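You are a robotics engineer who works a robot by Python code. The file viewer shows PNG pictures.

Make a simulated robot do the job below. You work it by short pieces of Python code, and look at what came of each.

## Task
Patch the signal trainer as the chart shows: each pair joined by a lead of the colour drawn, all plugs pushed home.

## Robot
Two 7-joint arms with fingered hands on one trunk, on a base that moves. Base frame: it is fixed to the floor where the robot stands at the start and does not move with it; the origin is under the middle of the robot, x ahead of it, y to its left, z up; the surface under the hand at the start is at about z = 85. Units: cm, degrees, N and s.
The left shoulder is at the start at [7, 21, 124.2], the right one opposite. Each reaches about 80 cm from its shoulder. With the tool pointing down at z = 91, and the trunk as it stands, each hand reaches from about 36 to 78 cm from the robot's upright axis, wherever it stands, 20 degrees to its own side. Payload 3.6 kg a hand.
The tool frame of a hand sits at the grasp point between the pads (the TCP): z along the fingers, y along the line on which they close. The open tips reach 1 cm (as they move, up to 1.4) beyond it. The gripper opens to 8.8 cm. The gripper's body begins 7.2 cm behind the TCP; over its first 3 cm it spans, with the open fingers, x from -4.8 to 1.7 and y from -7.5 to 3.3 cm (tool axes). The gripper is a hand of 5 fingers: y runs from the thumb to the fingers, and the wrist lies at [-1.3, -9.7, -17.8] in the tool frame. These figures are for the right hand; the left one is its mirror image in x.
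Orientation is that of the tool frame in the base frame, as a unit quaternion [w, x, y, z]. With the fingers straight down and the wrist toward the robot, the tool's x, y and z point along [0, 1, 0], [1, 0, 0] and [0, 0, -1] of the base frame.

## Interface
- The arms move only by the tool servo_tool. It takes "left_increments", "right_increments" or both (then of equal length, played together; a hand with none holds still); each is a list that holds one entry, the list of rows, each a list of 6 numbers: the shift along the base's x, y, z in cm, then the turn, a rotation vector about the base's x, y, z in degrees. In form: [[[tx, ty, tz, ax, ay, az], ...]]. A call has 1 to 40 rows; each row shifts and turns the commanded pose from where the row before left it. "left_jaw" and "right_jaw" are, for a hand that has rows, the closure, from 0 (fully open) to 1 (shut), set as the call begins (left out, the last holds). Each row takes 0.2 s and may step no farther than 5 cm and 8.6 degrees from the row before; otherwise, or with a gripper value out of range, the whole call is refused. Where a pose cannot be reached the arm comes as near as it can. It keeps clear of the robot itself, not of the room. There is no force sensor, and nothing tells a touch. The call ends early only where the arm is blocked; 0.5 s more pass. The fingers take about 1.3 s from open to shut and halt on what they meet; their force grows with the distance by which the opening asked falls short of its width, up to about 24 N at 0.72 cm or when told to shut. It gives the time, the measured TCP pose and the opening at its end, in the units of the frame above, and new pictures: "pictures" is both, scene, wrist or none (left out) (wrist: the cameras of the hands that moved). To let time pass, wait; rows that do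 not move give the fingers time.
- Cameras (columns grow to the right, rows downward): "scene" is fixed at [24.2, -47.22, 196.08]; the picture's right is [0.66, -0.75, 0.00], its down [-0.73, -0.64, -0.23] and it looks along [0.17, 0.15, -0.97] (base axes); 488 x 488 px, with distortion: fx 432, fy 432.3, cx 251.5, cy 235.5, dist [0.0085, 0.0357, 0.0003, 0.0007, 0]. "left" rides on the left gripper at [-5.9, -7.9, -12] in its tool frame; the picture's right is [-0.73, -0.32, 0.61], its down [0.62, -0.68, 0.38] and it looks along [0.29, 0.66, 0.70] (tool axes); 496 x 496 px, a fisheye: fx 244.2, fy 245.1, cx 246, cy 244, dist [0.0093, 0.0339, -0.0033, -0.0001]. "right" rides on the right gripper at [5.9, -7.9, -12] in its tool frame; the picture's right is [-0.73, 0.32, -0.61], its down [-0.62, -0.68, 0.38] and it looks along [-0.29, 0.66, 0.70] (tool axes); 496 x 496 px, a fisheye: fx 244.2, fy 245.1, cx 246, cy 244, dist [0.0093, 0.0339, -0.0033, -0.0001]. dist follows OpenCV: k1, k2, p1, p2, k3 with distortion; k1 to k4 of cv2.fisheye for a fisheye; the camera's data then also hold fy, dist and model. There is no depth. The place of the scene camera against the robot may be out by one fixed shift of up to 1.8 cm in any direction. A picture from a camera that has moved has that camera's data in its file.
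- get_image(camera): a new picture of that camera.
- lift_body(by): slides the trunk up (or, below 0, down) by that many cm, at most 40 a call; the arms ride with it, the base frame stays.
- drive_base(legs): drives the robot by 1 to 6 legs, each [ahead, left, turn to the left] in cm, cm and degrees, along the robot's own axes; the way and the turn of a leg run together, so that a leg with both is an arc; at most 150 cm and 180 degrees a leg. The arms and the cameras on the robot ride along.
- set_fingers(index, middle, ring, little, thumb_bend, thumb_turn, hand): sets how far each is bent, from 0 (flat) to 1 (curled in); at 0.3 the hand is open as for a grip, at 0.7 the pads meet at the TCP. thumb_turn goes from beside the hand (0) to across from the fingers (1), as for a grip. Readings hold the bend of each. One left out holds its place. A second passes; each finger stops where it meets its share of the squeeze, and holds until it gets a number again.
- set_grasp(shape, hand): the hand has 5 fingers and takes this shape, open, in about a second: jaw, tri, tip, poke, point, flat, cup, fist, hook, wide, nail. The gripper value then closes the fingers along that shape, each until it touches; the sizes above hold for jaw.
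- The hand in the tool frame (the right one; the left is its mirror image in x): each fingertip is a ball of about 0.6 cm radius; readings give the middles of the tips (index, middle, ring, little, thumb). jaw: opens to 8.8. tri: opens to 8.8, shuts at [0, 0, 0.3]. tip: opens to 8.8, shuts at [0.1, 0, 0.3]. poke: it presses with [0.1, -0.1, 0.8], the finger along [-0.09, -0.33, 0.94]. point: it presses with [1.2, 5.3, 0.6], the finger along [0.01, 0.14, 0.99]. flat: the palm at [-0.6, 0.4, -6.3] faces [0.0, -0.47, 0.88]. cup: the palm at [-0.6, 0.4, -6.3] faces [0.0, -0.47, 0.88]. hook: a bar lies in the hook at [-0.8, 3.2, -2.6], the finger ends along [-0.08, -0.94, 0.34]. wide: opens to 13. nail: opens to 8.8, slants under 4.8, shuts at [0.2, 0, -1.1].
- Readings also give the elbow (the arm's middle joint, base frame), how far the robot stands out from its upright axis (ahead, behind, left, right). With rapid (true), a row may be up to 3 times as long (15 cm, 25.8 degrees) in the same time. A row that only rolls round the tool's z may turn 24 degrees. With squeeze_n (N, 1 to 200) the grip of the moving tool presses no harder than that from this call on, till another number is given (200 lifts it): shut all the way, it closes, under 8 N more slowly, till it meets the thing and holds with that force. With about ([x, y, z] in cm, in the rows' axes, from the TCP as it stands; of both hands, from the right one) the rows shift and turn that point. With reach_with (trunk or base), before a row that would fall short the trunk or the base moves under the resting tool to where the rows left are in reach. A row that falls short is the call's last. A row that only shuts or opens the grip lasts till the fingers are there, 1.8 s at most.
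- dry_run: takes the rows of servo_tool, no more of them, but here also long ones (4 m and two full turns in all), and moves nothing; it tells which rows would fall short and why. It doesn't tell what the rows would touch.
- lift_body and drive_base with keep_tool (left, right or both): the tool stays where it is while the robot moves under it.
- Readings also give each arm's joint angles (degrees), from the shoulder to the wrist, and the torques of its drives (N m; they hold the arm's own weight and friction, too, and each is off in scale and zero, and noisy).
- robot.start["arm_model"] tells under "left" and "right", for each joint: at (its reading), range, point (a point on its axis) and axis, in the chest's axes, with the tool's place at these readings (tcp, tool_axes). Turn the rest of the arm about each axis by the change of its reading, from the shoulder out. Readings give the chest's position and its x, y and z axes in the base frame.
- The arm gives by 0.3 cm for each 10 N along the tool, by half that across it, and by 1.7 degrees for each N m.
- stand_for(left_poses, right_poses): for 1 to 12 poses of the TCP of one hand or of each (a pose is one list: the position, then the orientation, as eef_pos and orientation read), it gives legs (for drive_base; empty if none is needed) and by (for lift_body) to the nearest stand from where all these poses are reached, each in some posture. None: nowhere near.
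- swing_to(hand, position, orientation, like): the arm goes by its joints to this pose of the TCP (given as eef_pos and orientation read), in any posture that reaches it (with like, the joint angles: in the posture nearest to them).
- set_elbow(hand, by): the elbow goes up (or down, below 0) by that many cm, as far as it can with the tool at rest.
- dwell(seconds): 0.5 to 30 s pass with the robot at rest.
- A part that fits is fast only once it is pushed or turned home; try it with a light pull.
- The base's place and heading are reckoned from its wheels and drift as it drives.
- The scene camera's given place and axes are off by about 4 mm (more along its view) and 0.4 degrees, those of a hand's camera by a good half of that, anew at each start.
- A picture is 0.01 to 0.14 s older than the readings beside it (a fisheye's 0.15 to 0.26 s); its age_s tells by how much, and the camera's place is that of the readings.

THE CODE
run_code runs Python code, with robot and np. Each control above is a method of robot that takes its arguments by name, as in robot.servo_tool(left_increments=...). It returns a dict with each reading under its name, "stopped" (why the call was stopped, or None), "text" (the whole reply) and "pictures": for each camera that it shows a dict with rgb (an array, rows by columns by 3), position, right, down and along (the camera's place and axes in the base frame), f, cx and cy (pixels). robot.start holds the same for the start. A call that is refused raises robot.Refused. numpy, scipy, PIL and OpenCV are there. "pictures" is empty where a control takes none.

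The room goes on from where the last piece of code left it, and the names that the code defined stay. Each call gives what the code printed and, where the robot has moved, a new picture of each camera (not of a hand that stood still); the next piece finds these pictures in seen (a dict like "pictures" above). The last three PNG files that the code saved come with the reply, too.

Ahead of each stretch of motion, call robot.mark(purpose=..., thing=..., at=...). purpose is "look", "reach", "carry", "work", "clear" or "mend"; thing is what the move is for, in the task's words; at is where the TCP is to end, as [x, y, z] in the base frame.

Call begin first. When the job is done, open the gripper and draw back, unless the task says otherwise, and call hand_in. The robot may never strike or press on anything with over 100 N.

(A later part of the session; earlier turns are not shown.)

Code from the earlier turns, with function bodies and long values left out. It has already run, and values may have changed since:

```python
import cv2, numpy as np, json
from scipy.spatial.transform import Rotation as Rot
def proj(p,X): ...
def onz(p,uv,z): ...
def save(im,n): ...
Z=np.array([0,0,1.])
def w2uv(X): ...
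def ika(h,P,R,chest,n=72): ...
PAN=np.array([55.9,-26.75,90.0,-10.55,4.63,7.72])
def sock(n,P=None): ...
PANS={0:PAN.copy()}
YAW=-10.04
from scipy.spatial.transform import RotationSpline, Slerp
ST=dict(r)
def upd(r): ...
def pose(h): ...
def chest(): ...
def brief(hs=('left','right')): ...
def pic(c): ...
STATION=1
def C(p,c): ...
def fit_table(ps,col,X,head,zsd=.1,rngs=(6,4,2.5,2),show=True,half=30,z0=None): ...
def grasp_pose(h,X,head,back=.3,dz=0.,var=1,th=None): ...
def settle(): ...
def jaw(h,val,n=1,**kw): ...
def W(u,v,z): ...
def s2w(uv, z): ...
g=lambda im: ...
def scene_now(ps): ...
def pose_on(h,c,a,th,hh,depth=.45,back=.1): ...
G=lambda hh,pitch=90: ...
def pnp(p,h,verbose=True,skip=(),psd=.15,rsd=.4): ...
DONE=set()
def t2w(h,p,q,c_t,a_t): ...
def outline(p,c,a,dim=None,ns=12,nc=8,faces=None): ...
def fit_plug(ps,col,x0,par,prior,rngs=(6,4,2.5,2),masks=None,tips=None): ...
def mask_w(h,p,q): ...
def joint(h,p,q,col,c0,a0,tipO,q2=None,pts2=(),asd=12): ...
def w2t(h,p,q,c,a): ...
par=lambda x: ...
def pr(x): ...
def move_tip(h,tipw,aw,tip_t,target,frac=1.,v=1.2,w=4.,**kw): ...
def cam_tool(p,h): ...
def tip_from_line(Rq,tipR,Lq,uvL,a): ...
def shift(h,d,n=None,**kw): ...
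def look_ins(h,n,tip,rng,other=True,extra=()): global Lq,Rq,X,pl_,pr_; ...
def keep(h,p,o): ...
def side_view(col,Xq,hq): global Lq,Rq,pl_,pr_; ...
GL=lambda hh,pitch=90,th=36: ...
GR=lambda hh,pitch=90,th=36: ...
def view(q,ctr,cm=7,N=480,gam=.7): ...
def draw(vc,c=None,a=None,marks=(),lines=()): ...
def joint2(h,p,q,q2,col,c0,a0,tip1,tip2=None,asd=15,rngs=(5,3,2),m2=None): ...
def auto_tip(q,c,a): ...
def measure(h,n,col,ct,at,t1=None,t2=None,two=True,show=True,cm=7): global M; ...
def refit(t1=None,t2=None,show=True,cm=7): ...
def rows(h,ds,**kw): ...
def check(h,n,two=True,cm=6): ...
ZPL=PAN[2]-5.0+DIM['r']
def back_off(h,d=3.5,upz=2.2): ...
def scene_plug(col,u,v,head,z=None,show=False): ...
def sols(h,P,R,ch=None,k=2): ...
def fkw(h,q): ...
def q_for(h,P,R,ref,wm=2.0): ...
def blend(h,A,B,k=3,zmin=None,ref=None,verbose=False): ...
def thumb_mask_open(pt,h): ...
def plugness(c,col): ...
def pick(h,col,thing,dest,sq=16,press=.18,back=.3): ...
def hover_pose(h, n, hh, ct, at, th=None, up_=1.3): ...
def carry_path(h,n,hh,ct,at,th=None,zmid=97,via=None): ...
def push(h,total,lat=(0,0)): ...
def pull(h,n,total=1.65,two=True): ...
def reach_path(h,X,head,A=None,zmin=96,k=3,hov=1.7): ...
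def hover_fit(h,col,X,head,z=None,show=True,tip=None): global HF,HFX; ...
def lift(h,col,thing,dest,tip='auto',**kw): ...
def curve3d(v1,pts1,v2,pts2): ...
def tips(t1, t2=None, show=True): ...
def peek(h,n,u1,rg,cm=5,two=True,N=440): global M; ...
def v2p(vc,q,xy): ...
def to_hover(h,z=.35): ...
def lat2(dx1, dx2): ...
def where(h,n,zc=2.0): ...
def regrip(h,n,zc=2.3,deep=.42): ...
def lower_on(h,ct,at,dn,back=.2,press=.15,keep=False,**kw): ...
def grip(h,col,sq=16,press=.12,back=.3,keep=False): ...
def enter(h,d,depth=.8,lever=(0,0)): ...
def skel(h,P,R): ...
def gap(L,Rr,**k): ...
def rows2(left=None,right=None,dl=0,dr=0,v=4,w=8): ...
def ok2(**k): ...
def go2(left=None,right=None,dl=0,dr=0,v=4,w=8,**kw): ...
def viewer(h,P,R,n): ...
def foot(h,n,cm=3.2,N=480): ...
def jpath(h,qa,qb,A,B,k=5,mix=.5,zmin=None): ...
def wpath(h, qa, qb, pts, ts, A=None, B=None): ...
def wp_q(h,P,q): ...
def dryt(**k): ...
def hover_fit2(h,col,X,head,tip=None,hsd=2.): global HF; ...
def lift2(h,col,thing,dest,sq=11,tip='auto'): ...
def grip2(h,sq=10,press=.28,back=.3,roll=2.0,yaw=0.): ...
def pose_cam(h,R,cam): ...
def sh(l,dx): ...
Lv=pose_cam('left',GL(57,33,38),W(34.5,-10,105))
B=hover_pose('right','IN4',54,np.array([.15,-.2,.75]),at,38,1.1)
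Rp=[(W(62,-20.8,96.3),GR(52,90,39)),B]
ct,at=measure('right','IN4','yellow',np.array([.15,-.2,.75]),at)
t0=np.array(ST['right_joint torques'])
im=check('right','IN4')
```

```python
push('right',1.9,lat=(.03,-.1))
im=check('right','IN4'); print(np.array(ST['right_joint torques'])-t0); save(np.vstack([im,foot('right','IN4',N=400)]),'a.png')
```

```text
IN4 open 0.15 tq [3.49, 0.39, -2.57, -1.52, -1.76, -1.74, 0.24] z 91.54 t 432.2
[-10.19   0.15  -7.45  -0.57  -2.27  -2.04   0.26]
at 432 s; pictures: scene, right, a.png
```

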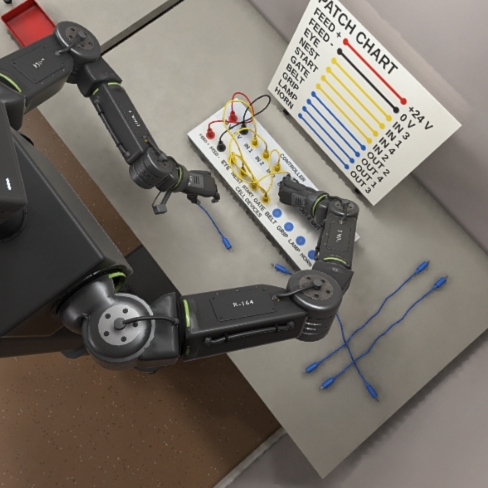

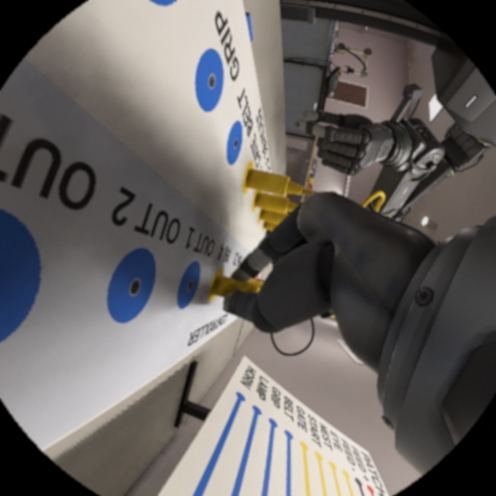

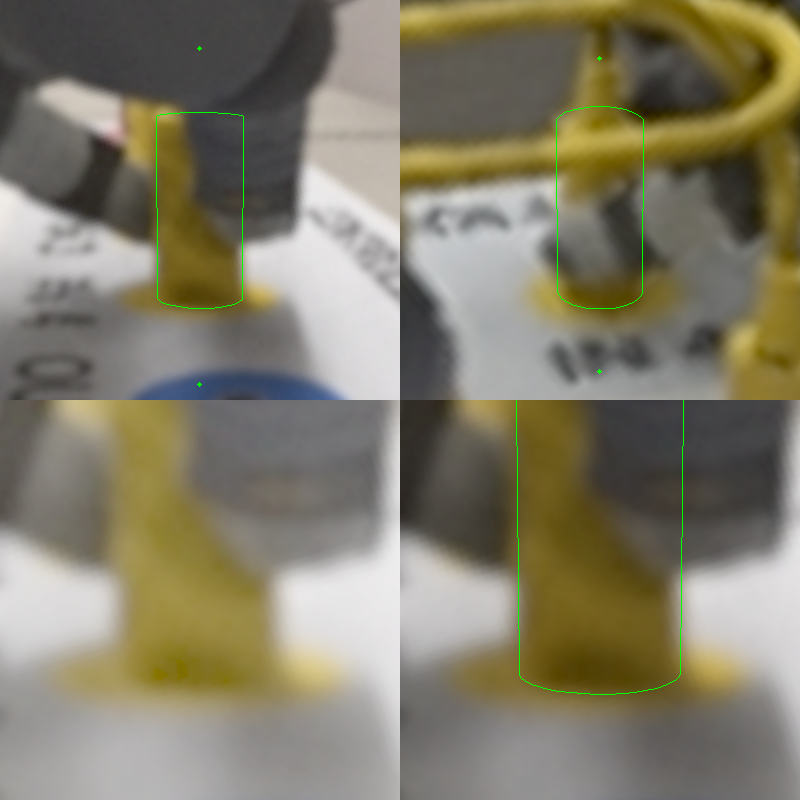

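```python
im=pull('right','IN4',1.7); print(np.array(ST['right_joint torques'])-t0); save(np.vstack([im,foot('right','IN4',N=400)]),'a.png')
def topview(p,u0,u1,v0,v1,z=85.4,s=8,step=10):
    us=np.arange(u1,u0,-1/s); vs=np.arange(v1,v0,-1/s); G_=W(0,0,z)+us[:,None,None]*W(1,0,0)+vs[None,:,None]*W(0,1,0)
    uv=proj(p,G_).astype(np.float32); im=np.ascontiguousarray(cv2.remap(p['rgb'],uv[...,0],uv[...,1],cv2.INTER_CUBIC))
    for u in np.arange(np.ceil(u0/step)*step,u1,step):
        for v in np.arange(np.ceil(v0/step)*step,v1,step):
            pt=(int((v1-v)*s),int((u1-u)*s)); cv2.drawMarker(im,pt,(255,0,255),cv2.MARKER_CROSS,5,1); cv2.putText(im,f'{u:g},{v:g}',(pt[0]+3,pt[1]-3),0,.33,(255,0,255),1)
    return im
Sc=scene_now(pic('scene')); save(topview(Sc,20,90,-85,25,s=10),'b.png'); print({k:v for k,v in ST.items() if 'stand' in k or 'base' in k or 'out' in k}); print(ST.keys())
```

```text
IN4 open 0.21 tq [18.9, 0.42, 8.31, -1.38, 1.49, 0.63, -0.25] z 92.18 t 433.3
[ 5.22  0.18  3.43 -0.43  0.98  0.33 -0.23]
{'stands out': [58.3, 26.7, 42.0, 43.7], "left joints allow a turn about the tool's z of": [70.0, -10.0], "right joints allow a turn about the tool's z of": [180.0, -80.0], 'right hand out of reach, approached as far as the arm can': 'row 1'}
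dict_keys(['stopped', 'text', 'time_s', 'left_eef_pos', 'left_orientation', 'left_opening', 'left_shape', 'left_bend', 'left_fingertips', 'left_joint angles', 'left_joint torques', 'left_elbow', 'right_eef_pos', 'right_orientation', 'right_opening', 'right_shape', 'right_bend', 'right_fingertips', 'right_joint angles', 'right_joint torques', 'right_elbow', 'trunk travel left (down, up)', 'robot x, y, heading', 'stands out', 'chest position', 'chest axes', 'pictures', "left joints allow a turn about the tool's z of", "right joints allow a turn about the tool's z of", 'taken', 'right hand out of reach, approached as far as the arm can'])
at 433 s; pictures: scene, right, a.png, b.png
```

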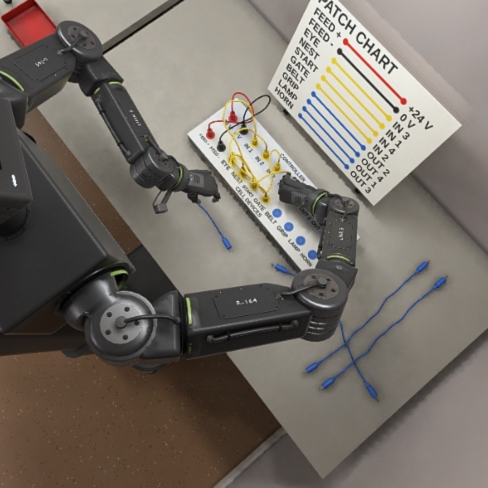

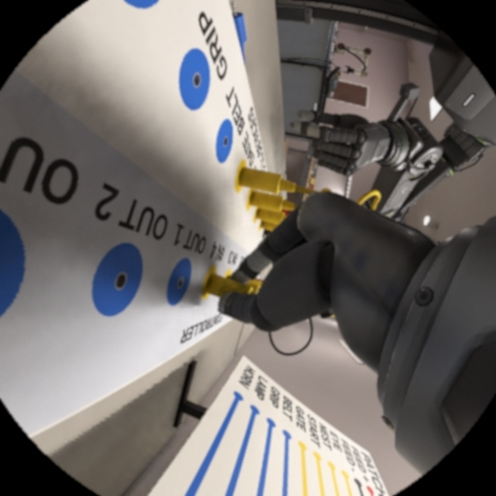

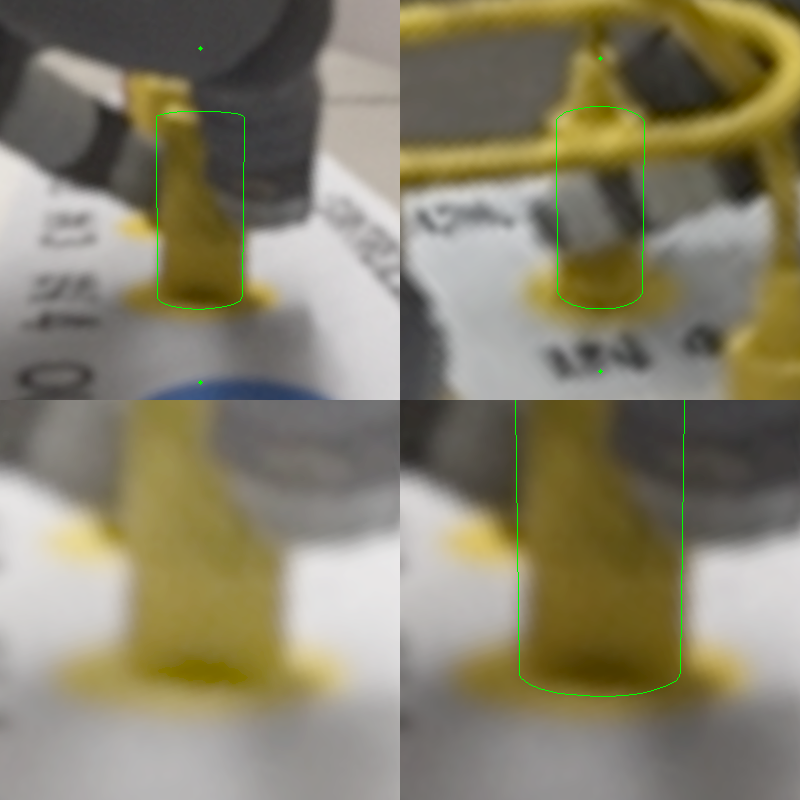

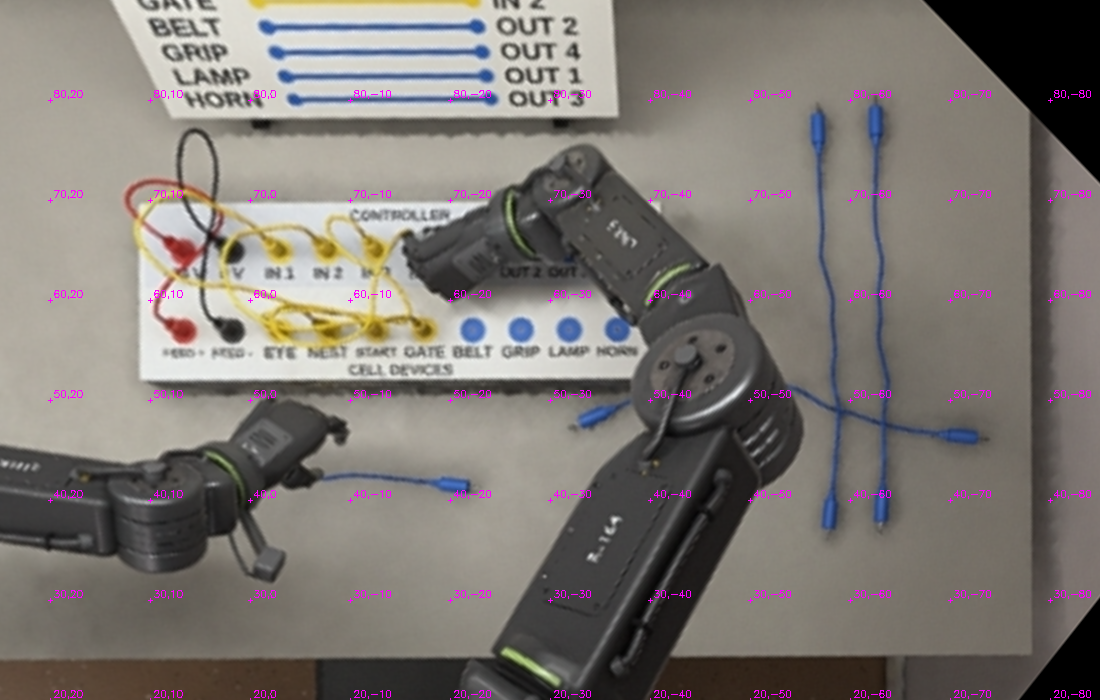

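```python
DONE.add('IN4')
X,head=scene_plug('blue',41.4,-20.5,-95)
Pg,Rg=grasp_pose('left',X,head); print(sols('left',Pg,Rg))
for n in ('OUT1','OUT2'):
    for hh in (0,10,20,30): print(n,hh,sols('left',sock(n)+2.5*Z,GL(hh,90,38)))
for P,R in ((W(62,-38,97),GR(15,90,38)),(W(63,-38,96.5),GR(8,90,38)),(W(65,-37,97),GR(20,90,38))): viewer('right',P,R,'OUT1')
```

```text
plug uvz [ 41.51 -20.32  85.76] head(table) -97.0 n 34 rms 0.17 sd [0.02 0.04 0.02 1.8 ]
[[-3, 16, -57, 106, -8, -42, 71, 38], [46, 20, -112, 106, 163, 54, -45, 1]]
OUT1 0 [[53, 8, -93, 81, -3, -36, 5, 31], [5, -28, -16, 81, -171, 41, 75, -7]]
OUT1 10 [[47, 4, -87, 80, -9, -46, 6, 27], [18, -8, -48, 80, 168, 40, 139, -4]]
OUT1 20 [[47, 0, -89, 76, -12, -56, 15, 23], [19, -11, -51, 76, 153, 45, 157, 11]]
OUT1 30 [[42, -6, -83, 71, -18, -63, 15, 17], [17, -18, -46, 71, 138, 48, 165, 5]]
OUT2 0 [[48, -1, -86, 72, -2, -35, -4, 22], [75, -9, -126, 72, 177, 37, -133, -13]]
OUT2 10 [[48, -5, -89, 70, -9, -45, 8, 18], [18, -18, -44, 70, 161, 36, 137, 3]]
OUT2 20 [[49, -9, -90, 65, -12, -55, 17, 14], [23, -18, -53, 65, 148, 44, 164, 5]]
OUT2 30 [[49, -15, -92, 58, -12, -62, 23, 8], [39, -16, -77, 58, 155, 59, -167, 5]]
right px [230. 205.] dist 31 az 65 el 19 cam [ 51.48 -49.37 100.09] [[8, 56, -19, 92, 112, -49, -137, 32], [41, 71, -71, 92, -31, 32, 22, 49]]
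right px [236. 184.] dist 29 az 64 el 19 cam [ 51.17 -48.    99.59] [[7, 55, -20, 94, 107, -41, -129, 40], [41, 71, -72, 94, -31, 23, 25, 50]]
right px [229. 194.] dist 29 az 73 el 20 cam [ 55.51 -49.24 100.09] [[21, 54, -30, 83, 116, -54, -142, 27], [68, 65, -103, 83, -12, 37, 8, 44]]
at 433 s; pictures: none, as the robot has not moved
```

```python
print(PAN,PANS,STATION,ST['robot x, y, heading'],ST['trunk travel left (down, up)'])
c0=chest()
def mg_(h,P,R,ch):
    s=sols(h,P,R,ch); return None if not s else [x[7] for x in s]
T=[('L OUT1 28','left',sock('OUT1')+2.5*Z,GL(28,90,38)),('L OUT2 8','left',sock('OUT2')+2.5*Z,GL(8,90,38)),
('R B1 left','right',*grasp_pose('right',W(44,2,ZPL),115+YAW)),('R B2 left','right',*grasp_pose('right',W(46,-35,ZPL),98+YAW)),('R drag','right',*grasp_pose('right',W(36,-3,ZPL),95+YAW)),
('L B2 right','left',*grasp_pose('left',W(41,-41,ZPL),-85+YAW)),('R LAMP','right',sock('LAMP')+2.5*Z,GR(15,90,38)),('R BELT','right',sock('BELT')+2.5*Z,GR(18,90,38)),
('R B3 near','right',*grasp_pose('right',W(38.7,-57.8,ZPL),180+YAW)),('R B4 near','right',*grasp_pose('right',W(39.4,-63,ZPL),180+YAW)),
('R far','right',*grasp_pose('right',W(77,-56.7,ZPL),0+YAW)),('R far2','right',*grasp_pose('right',W(70,-56,ZPL),-15+YAW)),
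('R OUT3','right',sock('OUT3')+2.5*Z,GR(52,90,38)),('R OUT4','right',sock('OUT4')+2.5*Z,GR(55,90,38))]
for du,dv,dz in ((0,-12,0),(1,-14,-3),(2,-16,-4)):
    ch=(c0[0]+W(du,dv,dz),c0[1]); print((du,dv,dz),{n:mg_(h,P,R,ch) for n,h,P,R in T})
```

```text
[ 56.   -26.35  90.11  -9.81   4.61   7.62] {0: array([ 56.22, -26.82,  90.11, -10.11,   4.61,   7.62]), 1: array([ 56.  , -26.35,  90.11,  -9.81,   4.61,   7.62])} 1 [9.01, -10.75, -10.0] [-85.3, 8.7]
(0, -12, 0) {'L OUT1 28': [29, 8], 'L OUT2 8': [39, -7], 'R B1 left': [27, -1], 'R B2 left': [33, 27], 'R drag': [31, 11], 'L B2 right': [25, 18], 'R LAMP': [33, 33], 'R BELT': [35, 35], 'R B3 near': [9, 9], 'R B4 near': [1, 1], 'R far': [29, 26], 'R far2': [18, 18], 'R OUT3': [13, 28], 'R OUT4': [5, 19]}
(1, -14, -3) {'L OUT1 28': [26, 4], 'L OUT2 8': [35, -8], 'R B1 left': [25, -5], 'R B2 left': [25, 24], 'R drag': [22, 11], 'L B2 right': [19, 16], 'R LAMP': [26, 26], 'R BELT': [29, 29], 'R B3 near': [10, 10], 'R B4 near': [5, 5], 'R far': [24, 24], 'R far2': [12, 12], 'R OUT3': [18, 34], 'R OUT4': [11, 24]}
(2, -16, -4) {'L OUT1 28': [24, 2], 'L OUT2 8': [34, -7], 'R B1 left': [22, -7], 'R B2 left': [21, 21], 'R drag': [16, 14], 'L B2 right': [18, 14], 'R LAMP': [23, 23], 'R BELT': [27, 26], 'R B3 near': [14, 14], 'R B4 near': [5, 5], 'R far': [20, 20], 'R far2': [10, 10], 'R OUT3': [21, 36], 'R OUT4': [15, 29]}
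at 433 s; pictures: none, as the robot has not moved
```

```python
for du,dv,dz in ((0,-14,0),(0,-14,5),(2,-14,0),(2,-14,5),(0,-16,0)):
    ch=(c0[0]+W(du,dv,dz),c0[1]); print((du,dv,dz))
    for th in (38,28,20):
        print('  ',th,[sols('right',*grasp_pose('right',W(u,v,ZPL),180+YAW,th=th),ch) for u,v in ((38.7,-57.8),(39.4,-63))])
ch=(c0[0]+W(0,-14,0),c0[1]); o=ika('right',*grasp_pose('right',W(39.4,-63,ZPL),180+YAW,th=28),ch,36); o=o[o[:,7]>5]; print(np.round(np.c_[o[:,:8],w2uv(o[:,9:12])]))
```

```text
(0, -14, 0)
   38 [[[73, 56, -135, 71, 151, -69, -98, 12], [73, 56, -135, 71, -29, 69, 82, 12]], [[73, 53, -142, 59, 158, -76, -108, 5], [73, 53, -142, 59, -22, 76, 72, 5]]]
   28 [[[68, 66, -123, 81, 139, -62, -96, 19], [68, 66, -123, 81, -41, 62, 84, 19]], [[74, 63, -133, 70, 149, -67, -108, 14], [74, 63, -133, 70, -31, 67, 72, 14]]]
   20 [[[71, 70, -125, 88, 137, -54, -100, 22], [71, 70, -125, 88, -43, 54, 80, 22]], [[65, 71, -117, 77, 138, -62, -107, 19], [65, 71, -117, 77, -42, 62, 73, 19]]]
(0, -14, 5)
   38 [[[59, 50, -126, 58, 151, -71, -102, 10], [59, 50, -126, 58, -29, 71, 78, 10]], [[57, 46, -131, 41, 158, -81, -112, 0], [61, 44, -143, 41, -12, 80, 65, 1]]]
   28 [[[55, 59, -113, 70, 139, -62, -101, 19], [55, 59, -113, 70, -41, 62, 79, 19]], [[58, 57, -122, 57, 149, -69, -112, 12], [58, 57, -122, 57, -31, 69, 68, 12]]]
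   20 [[[55, 64, -112, 77, 138, -54, -104, 26], [55, 64, -112, 77, -42, 54, 76, 27]], [[50, 64, -105, 66, 138, -63, -111, 18], [61, 62, -123, 66, -31, 60, 64, 21]]]
(2, -14, 0)
   38 [[[73, 59, -135, 76, 148, -67, -97, 12], [73, 59, -135, 76, -32, 67, 83, 12]], [[67, 60, -129, 64, 147, -76, -103, 5], [67, 60, -129, 64, -33, 76, 77, 5]]]
   28 [[[67, 69, -121, 85, 136, -60, -96, 21], [67, 69, -121, 85, -44, 60, 84, 21]], [[74, 66, -134, 74, 147, -65, -107, 13], [74, 66, -134, 74, -33, 65, 73, 13]]]
   20 [[[69, 73, -123, 91, 134, -52, -99, 24], [69, 73, -123, 91, -46, 52, 81, 24]], [[62, 74, -114, 81, 136, -61, -106, 20], [62, 74, -114, 81, -44, 61, 74, 20]]]
(2, -14, 5)
   38 [[[59, 53, -125, 63, 148, -68, -101, 13], [59, 53, -125, 63, -32, 68, 79, 13]], [[59, 50, -131, 49, 157, -77, -111, 4], [59, 50, -131, 49, -23, 77, 69, 4]]]
   28 [[[53, 62, -110, 74, 136, -61, -100, 20], [53, 62, -110, 74, -44, 61, 80, 20]], [[58, 60, -121, 62, 147, -66, -111, 15], [58, 60, -121, 62, -33, 66, 69, 15]]]
   20 [[[52, 67, -109, 81, 135, -52, -104, 29], [52, 67, -109, 81, -45, 52, 76, 29]], [[46, 67, -102, 70, 136, -61, -111, 20], [59, 65, -122, 70, -33, 58, 64, 23]]]
(0, -16, 0)
   38 [[[66, 58, -122, 75, 142, -69, -91, 12], [66, 58, -122, 75, -38, 69, 89, 12]], [[69, 56, -131, 63, 150, -75, -101, 6], [69, 56, -131, 63, -30, 75, 79, 6]]]
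   28 [[[70, 64, -125, 84, 139, -59, -94, 22], [70, 64, -125, 84, -41, 59, 86, 22]], [[65, 66, -118, 74, 139, -67, -100, 14], [65, 66, -118, 74, -41, 67, 80, 14]]]
   20 [[[54, 72, -103, 91, 127, -56, -91, 25], [54, 72, -103, 91, -53, 56, 89, 25]], [[68, 71, -120, 81, 138, -59, -104, 22], [68, 71, -120, 81, -42, 59, 76, 22]]]
[[  74.   63. -133.   70.  149.  -67. -108.   14.   33.  -70.  125.]
 [  63.   66. -115.   70.  139.  -71. -103.   10.   31.  -71.  124.]
 [  49.   68.  -94.   70.  129.  -75.  -99.    6.   29.  -71.  122.]
 [  74.   63. -133.   70.  -31.   67.   72.   14.   33.  -70.  125.]
 [  63.   66. -115.   70.  -41.   71.   77.   10.   31.  -71.  124.]
 [  49.   68.  -94.   70.  -51.   75.   81.    6.   29.  -71.  122.]]
at 433 s; pictures: none, as the robot has not moved
```

```python
robot.mark(purpose='clear',thing='yellow plug in IN4',at=[float(x) for x in W(61.5,-24,96.8)])
jaw('right',.71)
go2(right=[back_off('right',3,2.4),(W(61.5,-24.5,96.8),GR(38,90,38))],v=3,w=7)
def drift():
    out={}
    for h in ('left','right'):
        p=pic(h); q,ob=pnp(p,h,psd=.5,verbose=False); q0=C(p,h)
        if len(ob)>=3:
            Xs=np.array([sock(n) for n,_ in ob]); Y=np.array([onz(q0,u,90.11) for _,u in ob]); out[h]=(len(ob),w2uv((Y-Xs).mean(0)),w2uv(q['position']-q0['position']))
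    return out
print(drift())
Sc0=pic('scene')
robot.mark(purpose='reach',thing='blue lead for OUT1',at=[float(x) for x in Pg])
r=upd(robot.drive_base(legs=[[0,-13,0]])); settle(); print(r['stopped'],ST['robot x, y, heading'],w2uv(chest()[0]),ST['stands out'])
print(drift()); brief()
Sc=pic('scene'); print(Sc0['position'],Sc['position'])
```

```text
right open 2.35 tips [0.05, 2.04, 0.42] [0.0, -1.81, 0.32] bend [0.56, 0.94, 0.95, 0.98, 0.59, 1.0] None
right rows 6 err [-0.02  0.11  0.25] 0.1 open 2.32 q [81.5, 53.0, -121.0, 91.0, -5.8, 33.8, 1.0]
{'left': (8, array([0.15, 0.03, 0.  ]), array([-0.18, -0.02,  0.09])), 'right': (6, array([ 0.3 , -0.38,  0.  ]), array([-0.04,  0.29, -0.13]))}
None [6.53, -22.93, -9.9] [ 11.21 -21.55 131.74] [53.1, 26.7, 42.0, 51.5]
{'left': (4, array([0.26, 0.53, 0.  ]), array([-0.26, -0.48,  0.07])), 'right': (8, array([0.38, 0.26, 0.  ]), array([-0.45, -0.27, -0.14]))}
left uvz [ 43.85 -22.28  92.18] open 2.63 q [53.2, 33.4, -101.9, 126.1, 11.8, -67.1, 75.5] elbow [ 39.14  14.05 114.7 ]
right uvz [ 61.51 -36.62  96.94] open 2.32 q [81.4, 53.0, -120.9, 90.9, -5.7, 34.0, 0.9] elbow [ 37.74 -65.43 127.08]
[ 24.2  -47.22 196.08] [ 24.2  -47.22 196.08]
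at 439 s; pictures: scene, right, left
```

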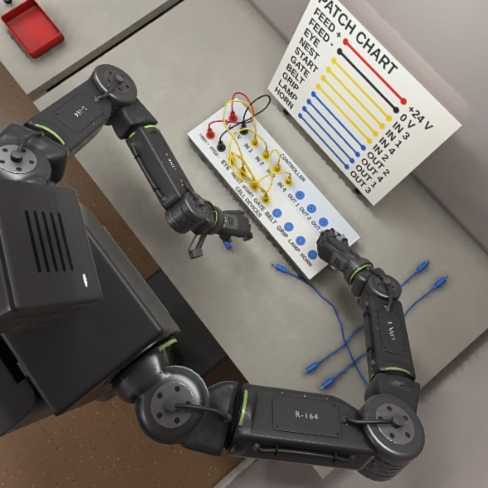

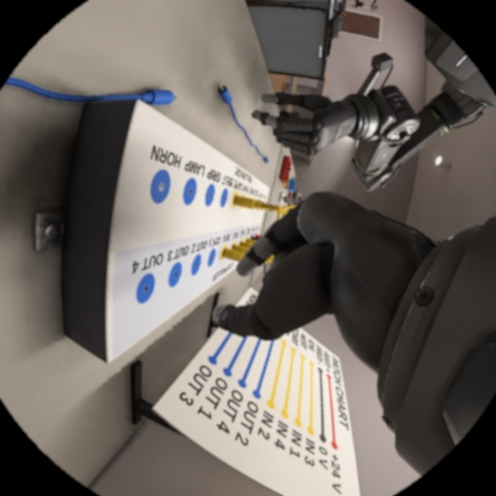

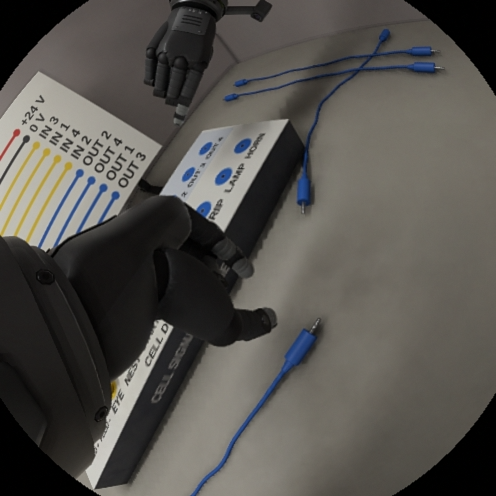

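```python
PAN=PAN.copy(); PAN[:3]+=W(.1,.57,0); PANS[2]=PAN.copy(); STATION=2
print(drift(),w2uv(sock('OUT1')),w2uv(sock('HORN')))
pl=pic('left'); ql=C(pl,'left'); X,head=fit_table([ql],'blue',X+W(.1,.57,0),head,zsd=.05,show=False)
Xb2,hb2=fit_table([ql],'blue',W(48.4,-33.7,ZPL),112+YAW,zsd=.05,show=False)
Pg,Rg=grasp_pose('left',X,head)
Rv=(W(63.5,-37.5,96.5),GR(8,90,38)); viewer('right',*Rv,'OUT1')
P,R=pose('left'); Lp=[(Pg+4.5*Z+W(.5,-.5,0),Slerp([0,1],Rot.from_matrix([R,Rg]))(.75).as_matrix()),(Pg+1.7*Z,Rg)]
ok2(left=Lp,right=[Rv],v=3,w=7)
```

```text
{'left': (4, array([ 0.16, -0.04,  0.  ]), array([-0.17,  0.04,  0.06])), 'right': (8, array([ 0.28, -0.31,  0.  ]), array([-0.35,  0.3 , -0.14]))} [ 63.68 -22.51  90.11] [ 56.11 -36.37  90.11]
plug uvz [ 41.69 -19.95  85.78] head(table) -96.6 n 34 rms 0.28 sd [0.02 0.01 0.05 0.69]
plug uvz [ 48.56 -33.77  85.76] head(table) 114.0 n 34 rms 0.16 sd [0.03 0.04 0.05 0.73]
right px [237. 181.] dist 29 az 64 el 19 cam [ 51.67 -47.5   99.59] [[61, 59, -97, 104, 74, -3, -73, 40], [61, 59, -97, 104, -106, 3, 107, 40]]
rows 8 gap [20, 20, 21, 22, 24, 25, 26, 28, 28]
every row is in reach
at 439 s; pictures: scene
```

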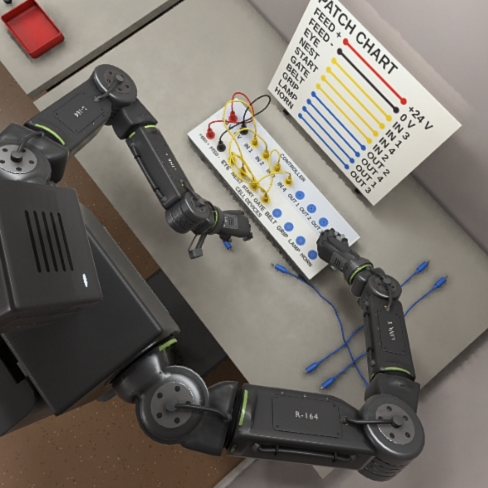

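```python
go2(left=Lp,right=[Rv],v=3,w=7,left_jaw=.71); print(ST['stands out'],w2uv(np.array(ST['right_elbow'])))
hover_fit('left','blue',X,head)
```

```text
left rows 8 err [0.03 0.12 0.19] 0.07 open 2.63 q [24.8, 48.1, -87.4, 120.4, -17.3, -38.4, 113.7]
right rows 8 err [ 0.03 -0.05  0.04] 0.48 open 2.32 q [65.9, 58.8, -103.3, 104.0, 3.0, -0.7, -0.1]
[54.4, 26.7, 48.2, 52.9] [ 34.38 -67.4  123.52]
plug [ 41.26 -19.89  85.68] head -97.5 tool [ 0.84 -0.34  1.91] n 22 rms 0.29 tip [297.49 296.25]
at 441 s; pictures: scene, right, left, a.png
```

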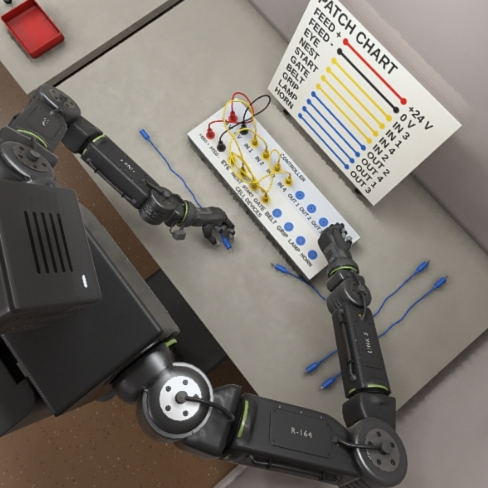

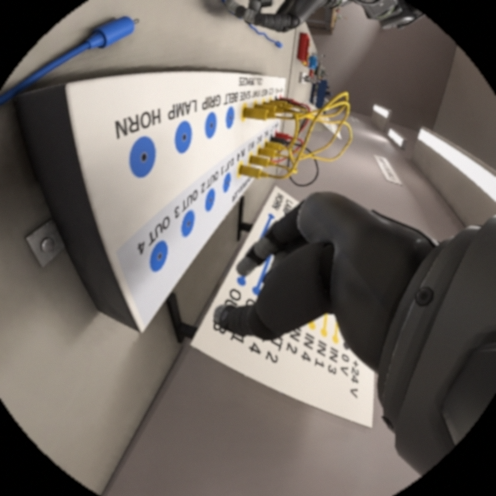

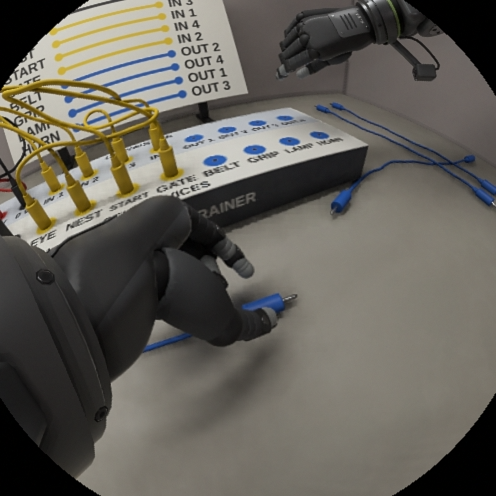

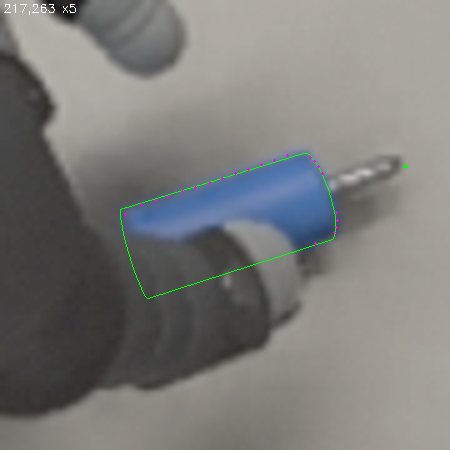

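```python
im=grip2('left',press=.26,back=.3,roll=1.0); save(im,'a.png')
```

```text
left rows 5 err [ 0.09 -0.07  0.05] 0.37 open 2.72 q [21.9, 46.8, -86.1, 116.5, -21.3, -35.8, 115.2]
dtq [-1.99  2.   -2.62 -3.44  0.58 -0.83 -0.29] z 85.86 y dip 0.018142342037939577
left open 1.81 tips [-0.08, 1.08, 0.21] [-0.14, -1.03, 0.13] bend [0.67, 0.99, 1.0, 1.0, 0.64, 1.0] None
open 1.81 dtq [-2.56  1.79 -1.74 -2.54  0.39 -0.52 -0.21]
at 443 s; pictures: scene, left, a.png
```

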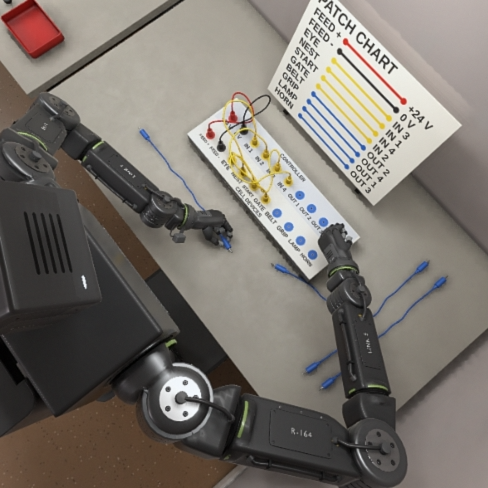

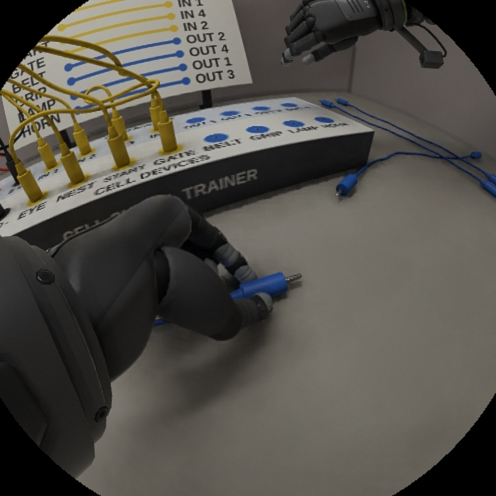

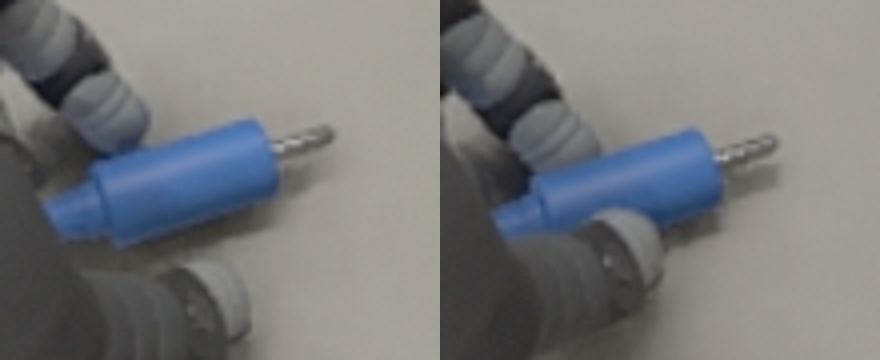

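```python
ct,at=lift2('left','blue','blue lead to OUT1','OUT1',sq=12)
B=hover_pose('left','OUT1',28,ct,at,39,1.1)
Lp=[(W(42,-25,90),GL(80,8,38)),(W(44,-33,93.5),GL(66,32,38)),(W(50,-31.5,96),GL(44,68,39)),(W(57,-26.5,95.8),GL(31,88,39)),B]
for P,R in Lp: print(sols('left',P,R))
ok2(left=Lp,v=3,w=6.5)
```

```text
open 1.34 [-0.08, 1.1, 0.3] [-0.07, -1.17, 0.24]
in hand c [-0.5  -0.06  0.43] a [-0.76 -0.03  0.65] dang [-2.42 -1.81] n 25 rms 0.23 | ahead 0.49, outward -0.21, y -0.04 sd [0.04 0.08 0.13 0.91 0.66] tip [301.75 277.95]
[[-21, 6, -31, 122, 6, -56, 27, 22], [76, 17, -140, 122, 170, 63, -26, -6]]
[[86, -4, -128, 113, 27, -67, 123, 14], [92, -9, -133, 113, -151, 63, -49, 13]]
[[93, -13, -130, 106, 35, -75, 88, 6], [93, -13, -130, 106, -145, 75, -92, 6]]
[[3, -3, -46, 105, -32, -60, -27, 20], [3, -3, -46, 105, 148, 60, 153, 16]]
[[16, 7, -47, 98, -19, -54, -23, 27], [6, -4, -34, 98, 160, 49, 139, 4]]
rows 21 gap [29, 28, 25, 23, 20, 17, 16, 15, 14, 13, 12, 12, 11, 10, 10, 9, 9, 8, 8, 9, 10, 11]
every row is in reach
at 445 s; pictures: scene, left, a.png
```

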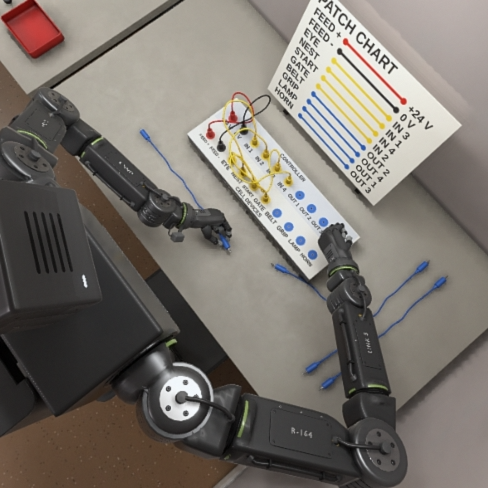

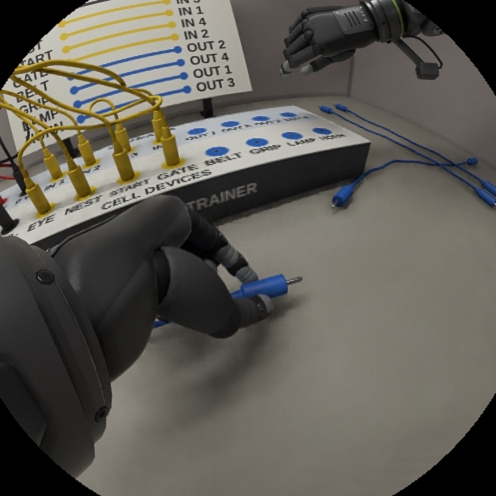

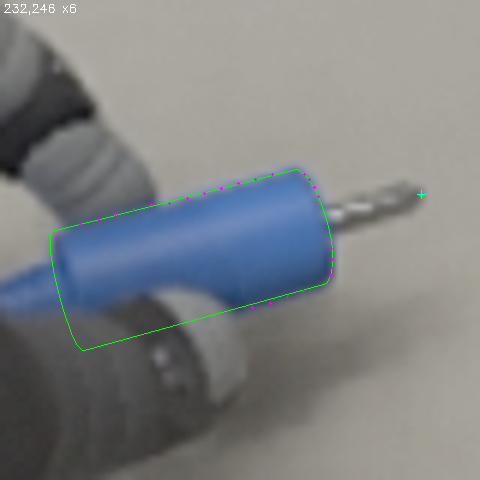

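```python
Lp=[(W(42,-25,90),GL(80,8,38)),(W(43.5,-32.5,93.5),GL(66,32,38)),(W(49.5,-30,96),GL(44,68,39)),(W(57,-25.9,95.8),GL(31,88,39)),B]
print(dryt(left=Lp,v=3,w=6.5)); go2(left=Lp,v=3,w=6.5)
ct,at=measure('left','OUT1','blue',ct,at)
```

```text
OK 21
left rows 21 err [-0.08 -0.06  0.04] 0.3 open 1.25 q [78.5, 12.3, -124.5, 98.9, 1.4, -66.0, 52.2]
OUT1 tip-socket [0.06 0.24 1.01] axis [-0.05  0.08 -1.  ] tilt 5 | tool [-0.61  0.07  0.51] [-0.78 -0.09  0.62] n 36 rms 0.66 socks 8 8 open 1.25 tq [13.59, -0.66, 6.02, 0.9, -0.69, -0.15, 0.06] t 449.3
at 449 s; pictures: scene, left, a.png
```

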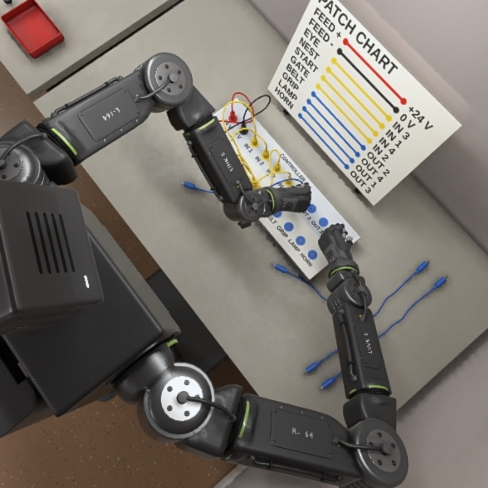

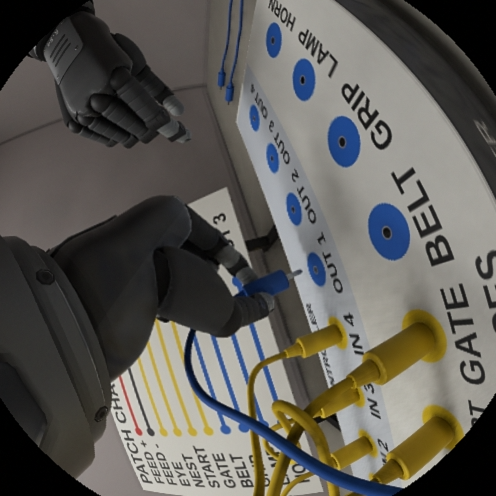

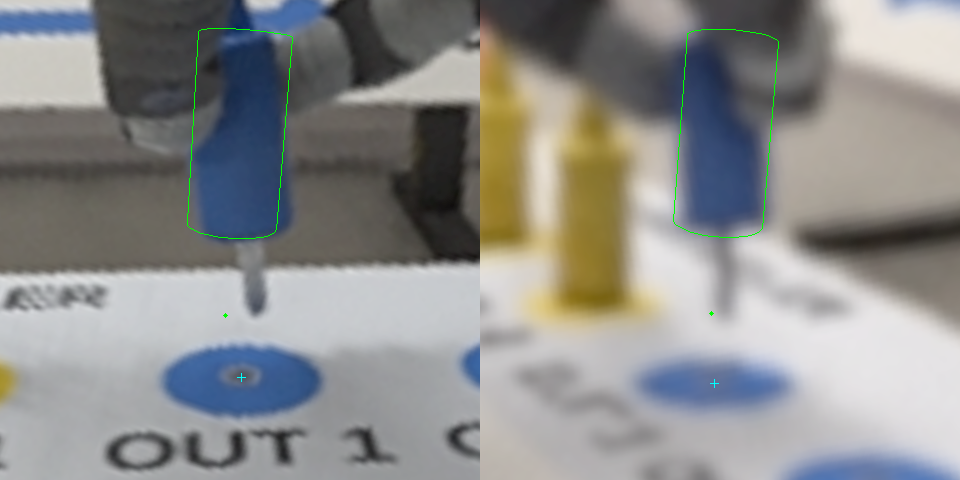

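```python
tips((257,316),(726,322))
robot.mark(purpose='work',thing='blue plug into OUT1',at=[float(x) for x in sock('OUT1')+[0,0,1.5]])
to_hover('left',.25); peek('left','OUT1',M['t1'],M['rg'])
```

```text
tip-socket [ 0.07 -0.25  0.98] range 16.69 [301.81 270.15]
OUT1 tip-socket [-0.04 -0.03  0.41] socks 8 8 open 1.39 tq [13.31, -0.75, 6.37, 0.6, -0.69, 0.01, 0.05] t 450.4
at 450 s; pictures: scene, left, a.png
```

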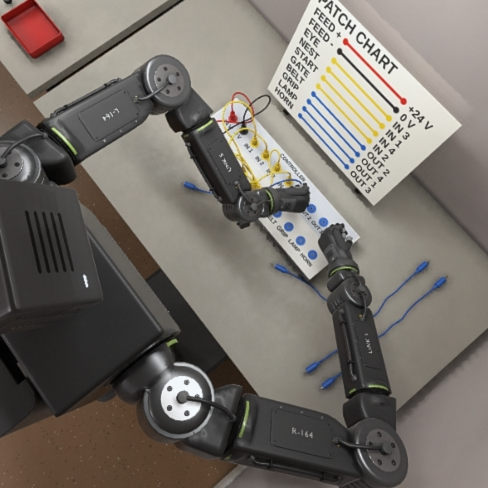

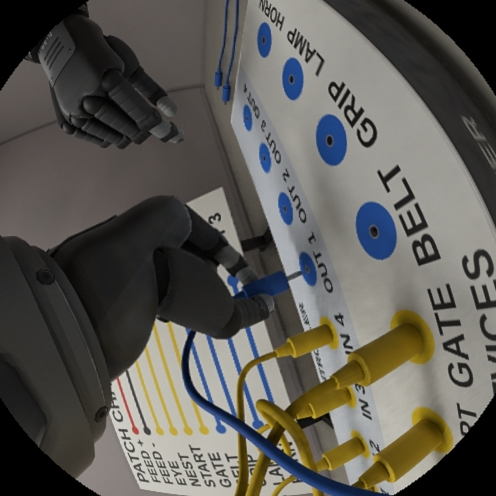

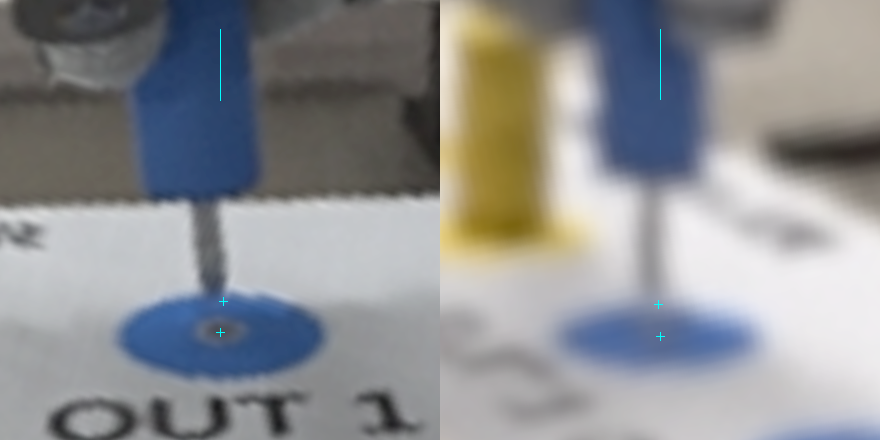

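```python
t0=np.array(ST['left_joint torques'])
enter('left',np.r_[lat2(-8,-8),-.45],depth=.85,lever=(0,-.17))
im=check('left','OUT1'); print(np.array(ST['left_joint torques'])-t0); save(im,'a.png')
```

```text
corr uv [ 0.05 -0.1 ]
OUT1 open 1.26 tq [11.38, -1.27, 5.2, 0.41, -0.19, 0.34, 0.11] z 92.92 t 451.9
[-1.93 -0.52 -1.17 -0.19  0.5   0.33  0.06]
at 452 s; pictures: scene, left, a.png
```

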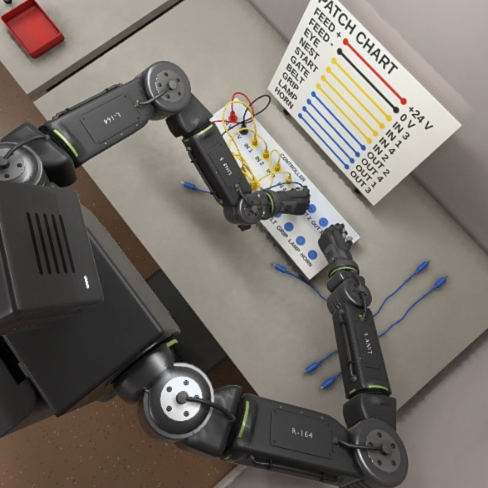

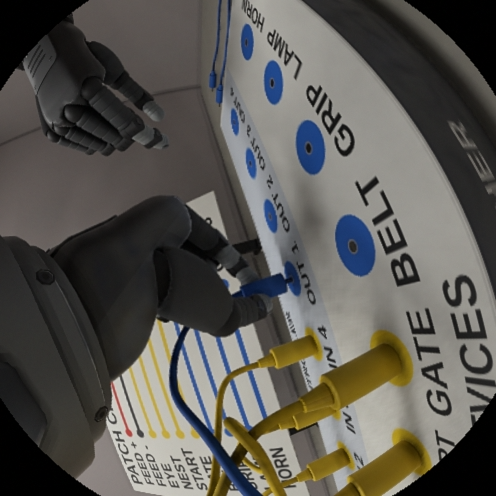

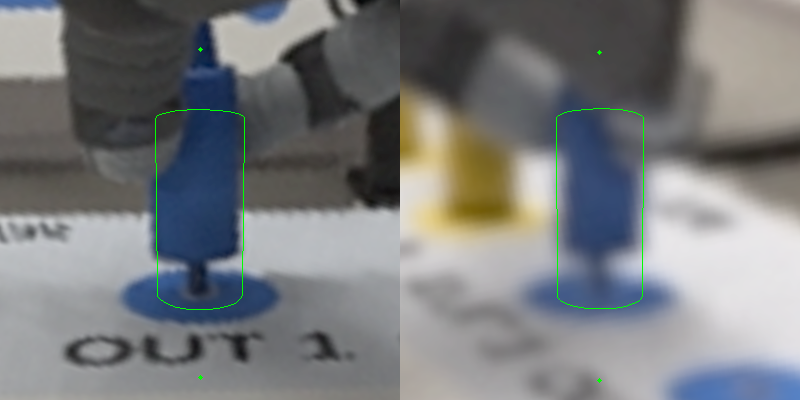

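```python
push('left',1.95,lat=(0,0))
im=check('left','OUT1'); print(np.array(ST['left_joint torques'])-t0); save(np.vstack([im,foot('left','OUT1',N=400)]),'a.png')
```

```text
OUT1 open 0.93 tq [4.02, 0.71, 0.06, -0.45, 2.01, 1.51, 0.29] z 91.53 t 453.5
[-9.29  1.46 -6.31 -1.05  2.7   1.5   0.24]
at 453 s; pictures: scene, left, a.png
```

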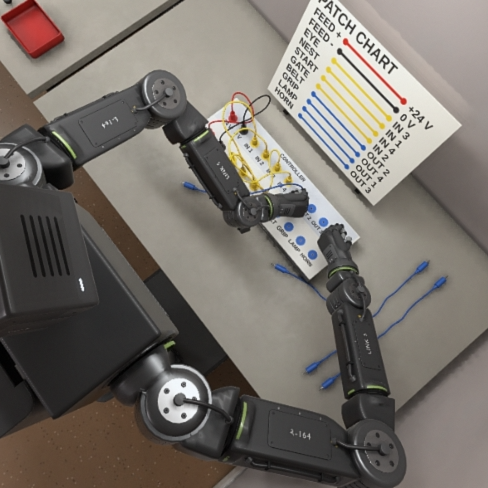

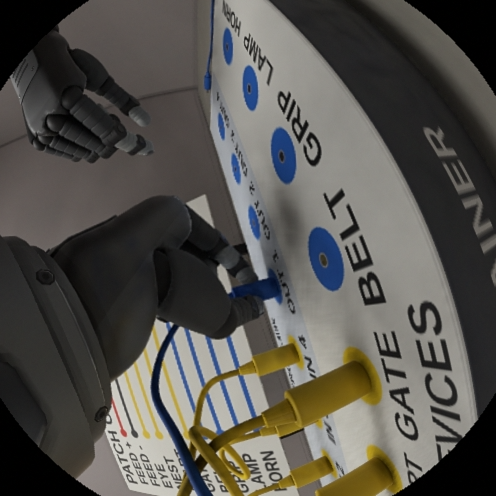

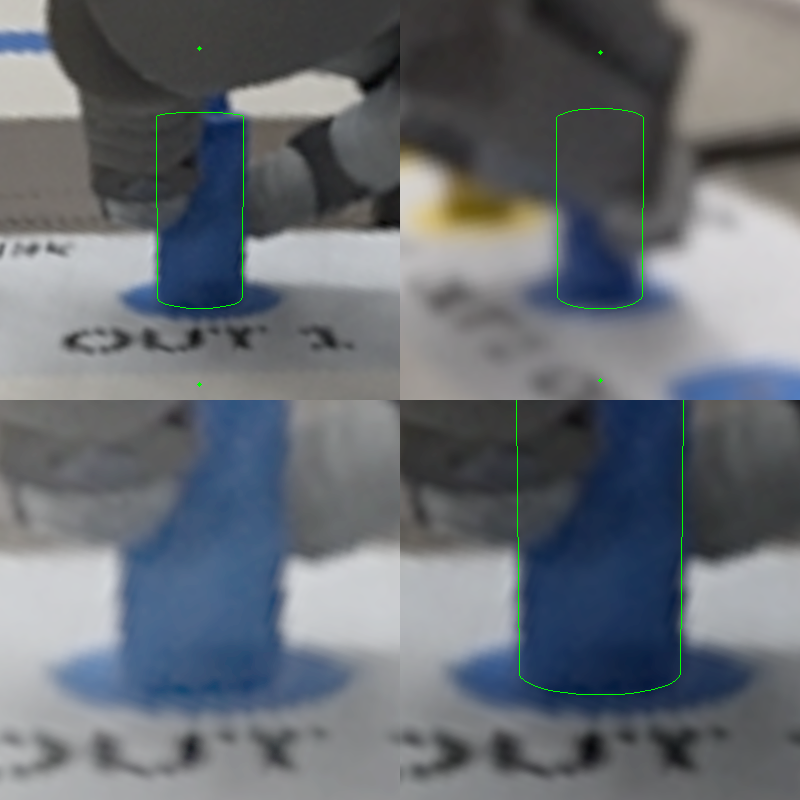

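```python
im=pull('left','OUT1',1.6); print(np.array(ST['left_joint torques'])-t0); save(np.vstack([im,foot('left','OUT1',N=400)]),'a.png')
Sc=scene_now(pic('scene')); save(topview(Sc,25,80,-50,15,s=12),'b.png')
```

```text
OUT1 open 1.01 tq [16.66, 0.08, 7.58, 0.05, -1.28, -0.93, -0.2] z 92.11 t 454.6
[ 3.35  0.83  1.21 -0.55 -0.59 -0.94 -0.25]
at 455 s; pictures: scene, left, a.png, b.png
```

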